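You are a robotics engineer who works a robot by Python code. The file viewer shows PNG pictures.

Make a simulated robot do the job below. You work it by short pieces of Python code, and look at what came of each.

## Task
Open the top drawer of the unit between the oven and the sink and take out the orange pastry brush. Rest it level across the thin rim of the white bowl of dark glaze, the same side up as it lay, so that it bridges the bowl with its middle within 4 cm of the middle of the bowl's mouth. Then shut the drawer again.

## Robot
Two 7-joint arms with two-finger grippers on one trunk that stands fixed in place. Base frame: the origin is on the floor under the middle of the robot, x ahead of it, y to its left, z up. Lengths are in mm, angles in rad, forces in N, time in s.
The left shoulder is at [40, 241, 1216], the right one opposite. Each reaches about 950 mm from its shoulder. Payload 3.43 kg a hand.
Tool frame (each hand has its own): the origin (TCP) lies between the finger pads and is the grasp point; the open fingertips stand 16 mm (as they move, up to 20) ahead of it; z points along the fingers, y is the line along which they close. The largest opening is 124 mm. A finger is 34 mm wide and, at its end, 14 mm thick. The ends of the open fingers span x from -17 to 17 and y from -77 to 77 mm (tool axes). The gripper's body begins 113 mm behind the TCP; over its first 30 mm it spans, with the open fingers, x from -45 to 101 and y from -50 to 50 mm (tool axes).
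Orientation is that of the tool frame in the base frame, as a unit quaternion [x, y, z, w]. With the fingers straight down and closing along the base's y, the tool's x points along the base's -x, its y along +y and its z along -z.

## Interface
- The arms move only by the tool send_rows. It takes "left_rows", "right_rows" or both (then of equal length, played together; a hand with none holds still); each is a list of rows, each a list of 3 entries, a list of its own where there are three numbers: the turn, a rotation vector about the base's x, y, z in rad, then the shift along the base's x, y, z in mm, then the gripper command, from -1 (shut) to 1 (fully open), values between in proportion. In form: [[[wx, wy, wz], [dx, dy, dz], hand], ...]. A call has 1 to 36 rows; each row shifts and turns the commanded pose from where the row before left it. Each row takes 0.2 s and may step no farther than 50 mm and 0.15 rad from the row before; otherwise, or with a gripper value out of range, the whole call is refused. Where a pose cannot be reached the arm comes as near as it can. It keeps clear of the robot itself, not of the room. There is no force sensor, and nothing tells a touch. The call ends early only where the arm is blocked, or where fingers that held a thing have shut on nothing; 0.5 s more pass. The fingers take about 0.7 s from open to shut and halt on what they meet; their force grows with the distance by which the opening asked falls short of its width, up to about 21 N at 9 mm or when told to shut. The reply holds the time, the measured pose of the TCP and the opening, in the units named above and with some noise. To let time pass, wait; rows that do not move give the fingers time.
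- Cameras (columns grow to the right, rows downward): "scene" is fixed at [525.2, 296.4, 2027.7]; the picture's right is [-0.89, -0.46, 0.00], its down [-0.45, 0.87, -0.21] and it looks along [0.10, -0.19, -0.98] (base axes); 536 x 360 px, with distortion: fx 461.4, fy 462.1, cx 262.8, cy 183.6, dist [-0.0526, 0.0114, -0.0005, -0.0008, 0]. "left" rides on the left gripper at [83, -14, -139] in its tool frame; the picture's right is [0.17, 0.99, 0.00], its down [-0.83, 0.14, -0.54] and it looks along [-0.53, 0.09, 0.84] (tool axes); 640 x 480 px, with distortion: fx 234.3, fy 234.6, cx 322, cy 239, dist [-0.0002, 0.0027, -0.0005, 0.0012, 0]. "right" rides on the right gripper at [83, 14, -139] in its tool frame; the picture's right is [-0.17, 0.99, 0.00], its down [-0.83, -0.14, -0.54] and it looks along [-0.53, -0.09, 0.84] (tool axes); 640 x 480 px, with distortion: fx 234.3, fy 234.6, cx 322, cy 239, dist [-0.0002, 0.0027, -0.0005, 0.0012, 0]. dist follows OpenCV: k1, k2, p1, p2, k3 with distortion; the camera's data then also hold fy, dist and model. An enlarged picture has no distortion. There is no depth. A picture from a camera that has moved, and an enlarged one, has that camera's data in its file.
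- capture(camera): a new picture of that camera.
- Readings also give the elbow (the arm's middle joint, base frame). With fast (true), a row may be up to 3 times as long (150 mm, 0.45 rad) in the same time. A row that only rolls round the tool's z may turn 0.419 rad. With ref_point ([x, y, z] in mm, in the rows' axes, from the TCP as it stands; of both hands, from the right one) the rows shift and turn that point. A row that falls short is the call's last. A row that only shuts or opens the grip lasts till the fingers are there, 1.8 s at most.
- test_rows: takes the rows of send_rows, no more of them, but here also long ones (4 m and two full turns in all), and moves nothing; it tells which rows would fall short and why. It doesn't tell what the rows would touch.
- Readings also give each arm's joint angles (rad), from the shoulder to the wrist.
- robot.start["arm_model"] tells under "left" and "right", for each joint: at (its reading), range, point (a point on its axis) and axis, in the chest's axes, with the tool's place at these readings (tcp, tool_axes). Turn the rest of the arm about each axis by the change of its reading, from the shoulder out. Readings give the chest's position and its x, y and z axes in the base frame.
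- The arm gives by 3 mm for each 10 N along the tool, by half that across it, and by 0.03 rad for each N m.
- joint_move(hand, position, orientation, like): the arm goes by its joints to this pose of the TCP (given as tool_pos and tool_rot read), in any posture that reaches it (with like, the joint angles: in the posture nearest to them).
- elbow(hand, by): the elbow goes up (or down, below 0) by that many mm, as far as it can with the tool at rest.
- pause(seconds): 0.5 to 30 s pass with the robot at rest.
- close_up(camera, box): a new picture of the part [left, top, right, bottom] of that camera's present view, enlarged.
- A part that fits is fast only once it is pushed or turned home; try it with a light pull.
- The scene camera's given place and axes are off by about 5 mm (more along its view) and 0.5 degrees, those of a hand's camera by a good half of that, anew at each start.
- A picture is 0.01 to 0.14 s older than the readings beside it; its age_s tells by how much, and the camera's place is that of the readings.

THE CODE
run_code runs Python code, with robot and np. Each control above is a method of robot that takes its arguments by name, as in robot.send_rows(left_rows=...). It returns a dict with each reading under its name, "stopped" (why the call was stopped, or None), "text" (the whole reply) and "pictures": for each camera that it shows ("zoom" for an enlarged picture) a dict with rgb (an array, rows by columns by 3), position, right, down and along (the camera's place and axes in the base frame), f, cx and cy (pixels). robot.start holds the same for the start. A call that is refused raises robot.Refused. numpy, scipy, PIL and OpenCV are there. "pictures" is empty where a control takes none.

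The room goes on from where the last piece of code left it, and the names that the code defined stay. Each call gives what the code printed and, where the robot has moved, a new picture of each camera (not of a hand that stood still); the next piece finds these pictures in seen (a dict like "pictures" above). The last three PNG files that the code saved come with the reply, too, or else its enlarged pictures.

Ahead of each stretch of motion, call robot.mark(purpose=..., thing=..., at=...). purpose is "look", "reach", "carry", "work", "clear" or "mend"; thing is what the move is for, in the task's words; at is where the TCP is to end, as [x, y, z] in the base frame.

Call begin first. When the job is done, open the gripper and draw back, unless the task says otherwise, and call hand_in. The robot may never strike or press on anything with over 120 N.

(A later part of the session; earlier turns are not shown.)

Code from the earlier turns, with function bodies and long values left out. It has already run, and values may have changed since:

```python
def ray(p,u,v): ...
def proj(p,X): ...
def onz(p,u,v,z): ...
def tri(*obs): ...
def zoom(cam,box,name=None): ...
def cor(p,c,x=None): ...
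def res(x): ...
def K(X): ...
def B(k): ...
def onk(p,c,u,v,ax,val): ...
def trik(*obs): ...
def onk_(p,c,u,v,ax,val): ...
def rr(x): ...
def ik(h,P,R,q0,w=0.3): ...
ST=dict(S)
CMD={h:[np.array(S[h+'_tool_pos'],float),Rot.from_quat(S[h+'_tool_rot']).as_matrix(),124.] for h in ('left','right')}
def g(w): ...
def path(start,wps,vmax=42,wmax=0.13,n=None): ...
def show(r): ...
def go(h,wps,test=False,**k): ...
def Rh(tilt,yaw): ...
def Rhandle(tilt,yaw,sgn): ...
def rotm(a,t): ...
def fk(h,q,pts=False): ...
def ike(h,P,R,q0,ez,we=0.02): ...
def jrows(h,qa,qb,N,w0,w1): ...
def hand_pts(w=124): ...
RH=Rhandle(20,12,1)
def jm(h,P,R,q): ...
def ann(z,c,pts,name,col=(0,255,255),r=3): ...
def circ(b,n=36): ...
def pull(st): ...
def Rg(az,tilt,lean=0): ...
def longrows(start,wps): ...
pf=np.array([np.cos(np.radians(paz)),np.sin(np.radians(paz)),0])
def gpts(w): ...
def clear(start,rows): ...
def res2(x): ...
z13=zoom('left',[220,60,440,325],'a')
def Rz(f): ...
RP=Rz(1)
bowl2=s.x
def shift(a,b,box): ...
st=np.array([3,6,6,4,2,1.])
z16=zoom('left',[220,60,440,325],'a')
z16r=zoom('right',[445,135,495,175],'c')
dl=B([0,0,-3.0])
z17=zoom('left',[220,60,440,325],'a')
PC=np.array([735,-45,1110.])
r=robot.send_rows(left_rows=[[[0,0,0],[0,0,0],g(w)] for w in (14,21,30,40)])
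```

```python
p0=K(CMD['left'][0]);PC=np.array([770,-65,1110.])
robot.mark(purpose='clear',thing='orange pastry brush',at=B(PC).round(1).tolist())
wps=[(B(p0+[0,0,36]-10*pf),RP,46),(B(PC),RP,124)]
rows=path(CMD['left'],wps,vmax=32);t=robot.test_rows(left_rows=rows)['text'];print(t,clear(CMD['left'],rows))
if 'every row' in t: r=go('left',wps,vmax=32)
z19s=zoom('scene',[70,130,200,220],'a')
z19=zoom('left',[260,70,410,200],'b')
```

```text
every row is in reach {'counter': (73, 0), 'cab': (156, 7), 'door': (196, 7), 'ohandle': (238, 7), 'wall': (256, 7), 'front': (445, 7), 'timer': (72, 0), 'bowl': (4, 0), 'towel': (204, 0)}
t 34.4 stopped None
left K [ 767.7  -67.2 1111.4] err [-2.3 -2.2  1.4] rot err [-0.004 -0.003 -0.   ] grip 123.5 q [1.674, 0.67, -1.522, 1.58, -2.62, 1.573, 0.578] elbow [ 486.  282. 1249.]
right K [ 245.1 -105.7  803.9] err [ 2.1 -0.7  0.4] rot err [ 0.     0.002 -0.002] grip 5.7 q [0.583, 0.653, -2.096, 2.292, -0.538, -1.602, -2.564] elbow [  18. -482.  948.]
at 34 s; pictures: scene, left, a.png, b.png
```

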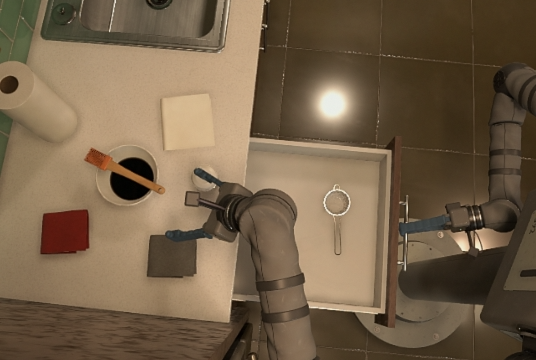

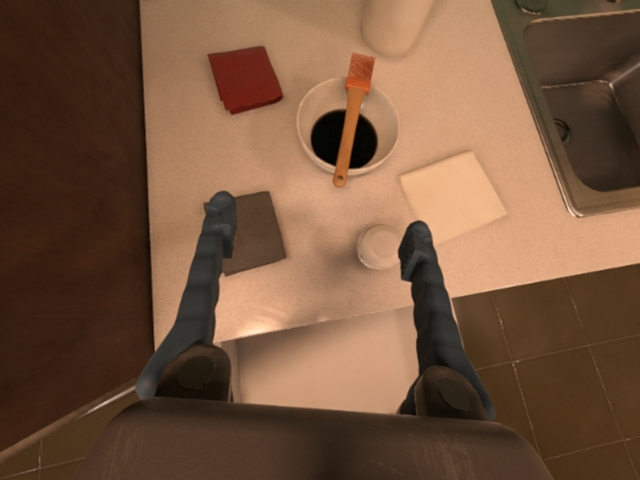

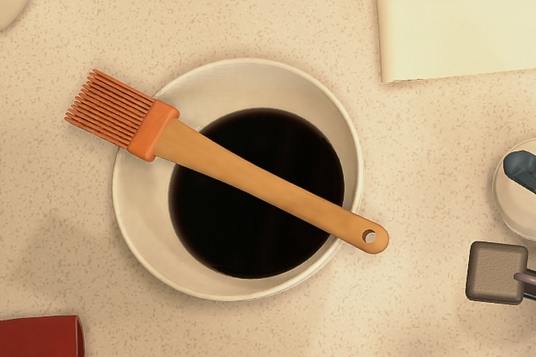

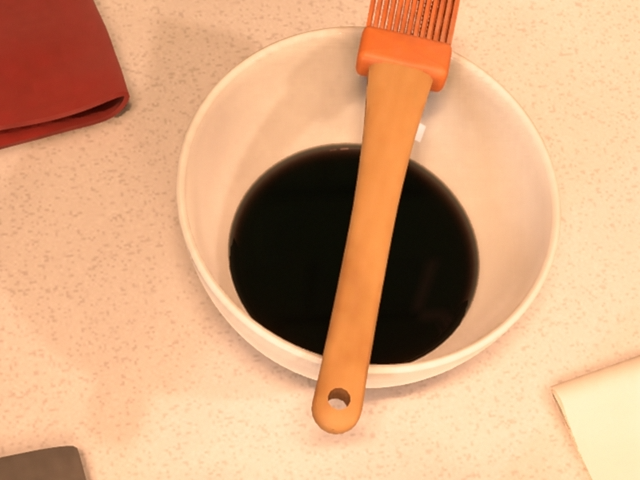

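```python
e_=onk_(z19s,'scene',388,244,2,985);t_=onk_(z19s,'scene',79,94,2,987)
print('middle offset',((e_+t_)/2-bowl2[:3])[:2],'length',np.linalg.norm(e_-t_))
Pc=B([681,-105,803.5]);robot.mark(purpose='work',thing='top drawer',at=Pc.round(1).tolist())
st=np.array([6,14,23,31,35,36,36,36,36,36,35,32,27,21,15,10,6,3.]);dl=Pc-CMD['right'][0]
rows=[[[0,0,0],(dl*s/st.sum()).tolist(),-1] for s in st]
t=robot.test_rows(right_rows=rows)['text'];print(t)
if 'every row' in t:
    r=robot.send_rows(right_rows=rows);CMD['right'][0]=Pc;show(r)
z20=zoom('right',[240,270,520,480],'a')
```

```text
middle offset [ 0.041 -3.894] length 209.04770116292676
every row is in reach
t 38.6 stopped None
left K [ 767.9  -67.3 1111.3] err [-2.1 -2.3  1.3] rot err [-0.005 -0.003 -0.005] grip 123.5 q [1.676, 0.668, -1.522, 1.578, -2.618, 1.573, 0.576] elbow [ 486.  282. 1249.]
right K [ 682.6 -103.8  804. ] err [1.6 1.2 0.5] rot err [-0.002  0.004 -0.002] grip 3.7 q [1.108, 0.086, -1.873, 1.192, -0.211, -0.71, -2.567] elbow [ 245. -359. 1044.]
at 39 s; pictures: scene, right, a.png
```

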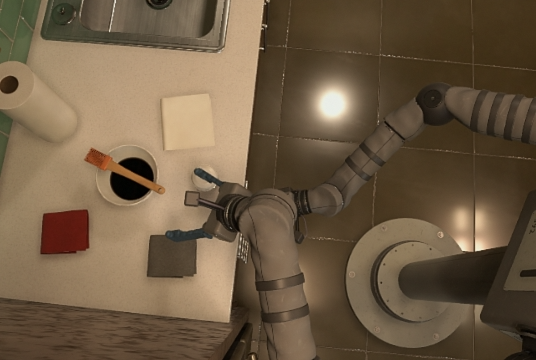

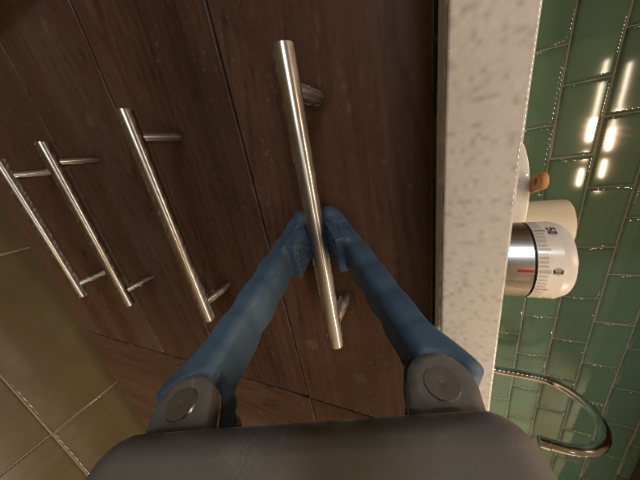

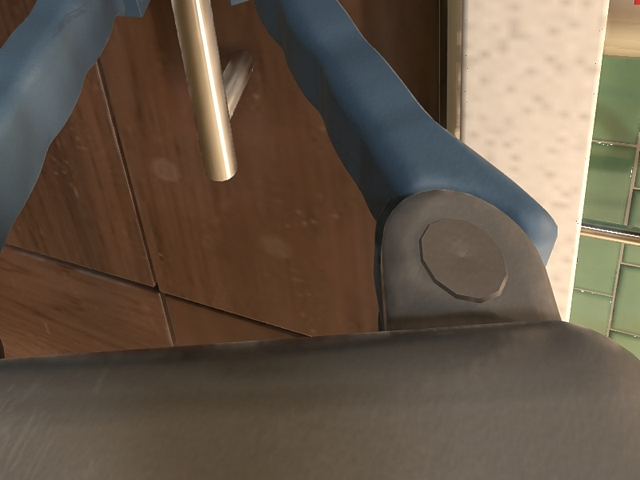

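```python
Pe=Pc-130*RH[:,2]
robot.mark(purpose='clear',thing='top drawer',at=Pe.round(1).tolist())
CMD['right'][2]=30
rows=[[[0,0,0],[0,0,0],g(30)]]+path(CMD['right'],[(Pc-50*RH[:,2],RH,42),(Pe,RH,124)],vmax=30)
r=robot.send_rows(right_rows=rows);CMD['right']=[Pe,RH,124];show(r)
z21=zoom('right',[200,20,440,330]);ann(z21,'right',[[679,-195.3,804],[679,5.5,804],[678.5,-195.3,660],[678.5,5.5,660]],'a')
z21s=zoom('scene',[70,130,200,220],'b')
z21h=zoom('scene',[180,160,300,280],'c')
print(np.abs(z21s['rgb'].astype(float)-z19s['rgb'])[60:260,60:400].mean())
```

```text
t 41.2 stopped None
left K [ 767.7  -66.9 1111.4] err [-2.3 -1.9  1.4] rot err [-0.006 -0.003 -0.003] grip 123.5 q [1.676, 0.67, -1.52, 1.578, -2.618, 1.573, 0.576] elbow [ 486.  282. 1249.]
right K [ 564.  -131.1  845.2] err [ 2.4  0.9 -1.8] rot err [-0.    -0.002 -0.002] grip 124.2 q [1.115, 0.384, -1.873, 1.784, -0.087, -1.049, -2.621] elbow [ 193. -459. 1055.]
0.8097843137254902
at 41 s; pictures: scene, right, a.png, b.png, c.png
```

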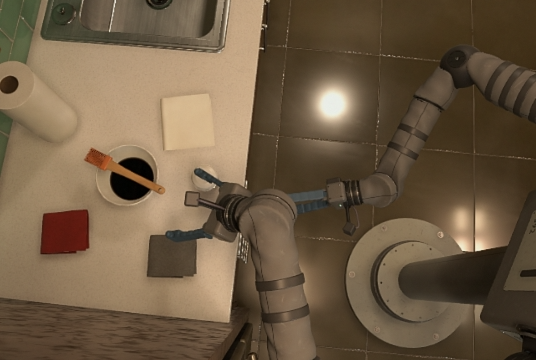

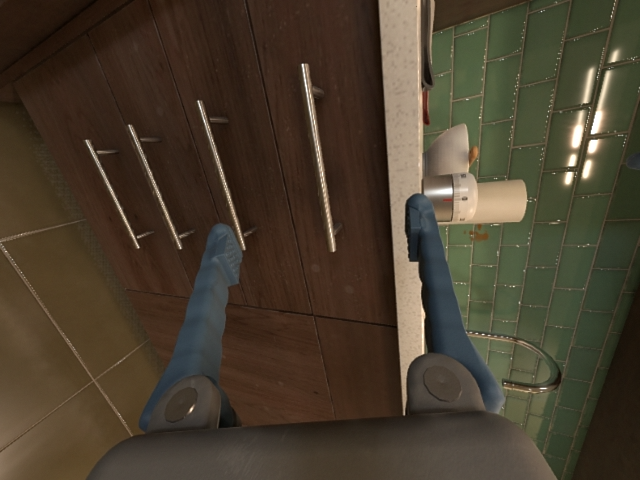

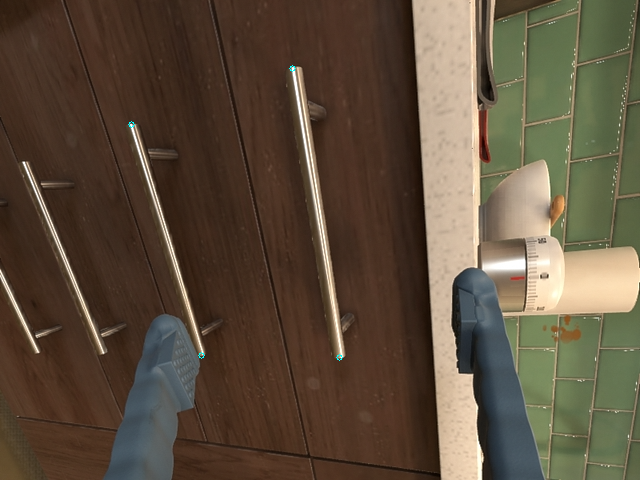

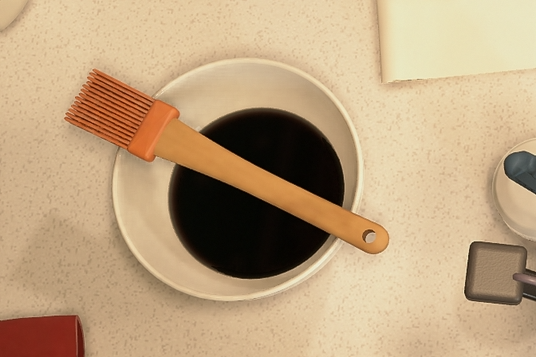

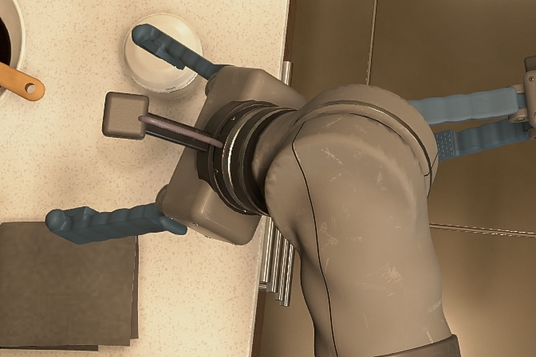

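Request:
hand_in()

```text
Handed in.
```

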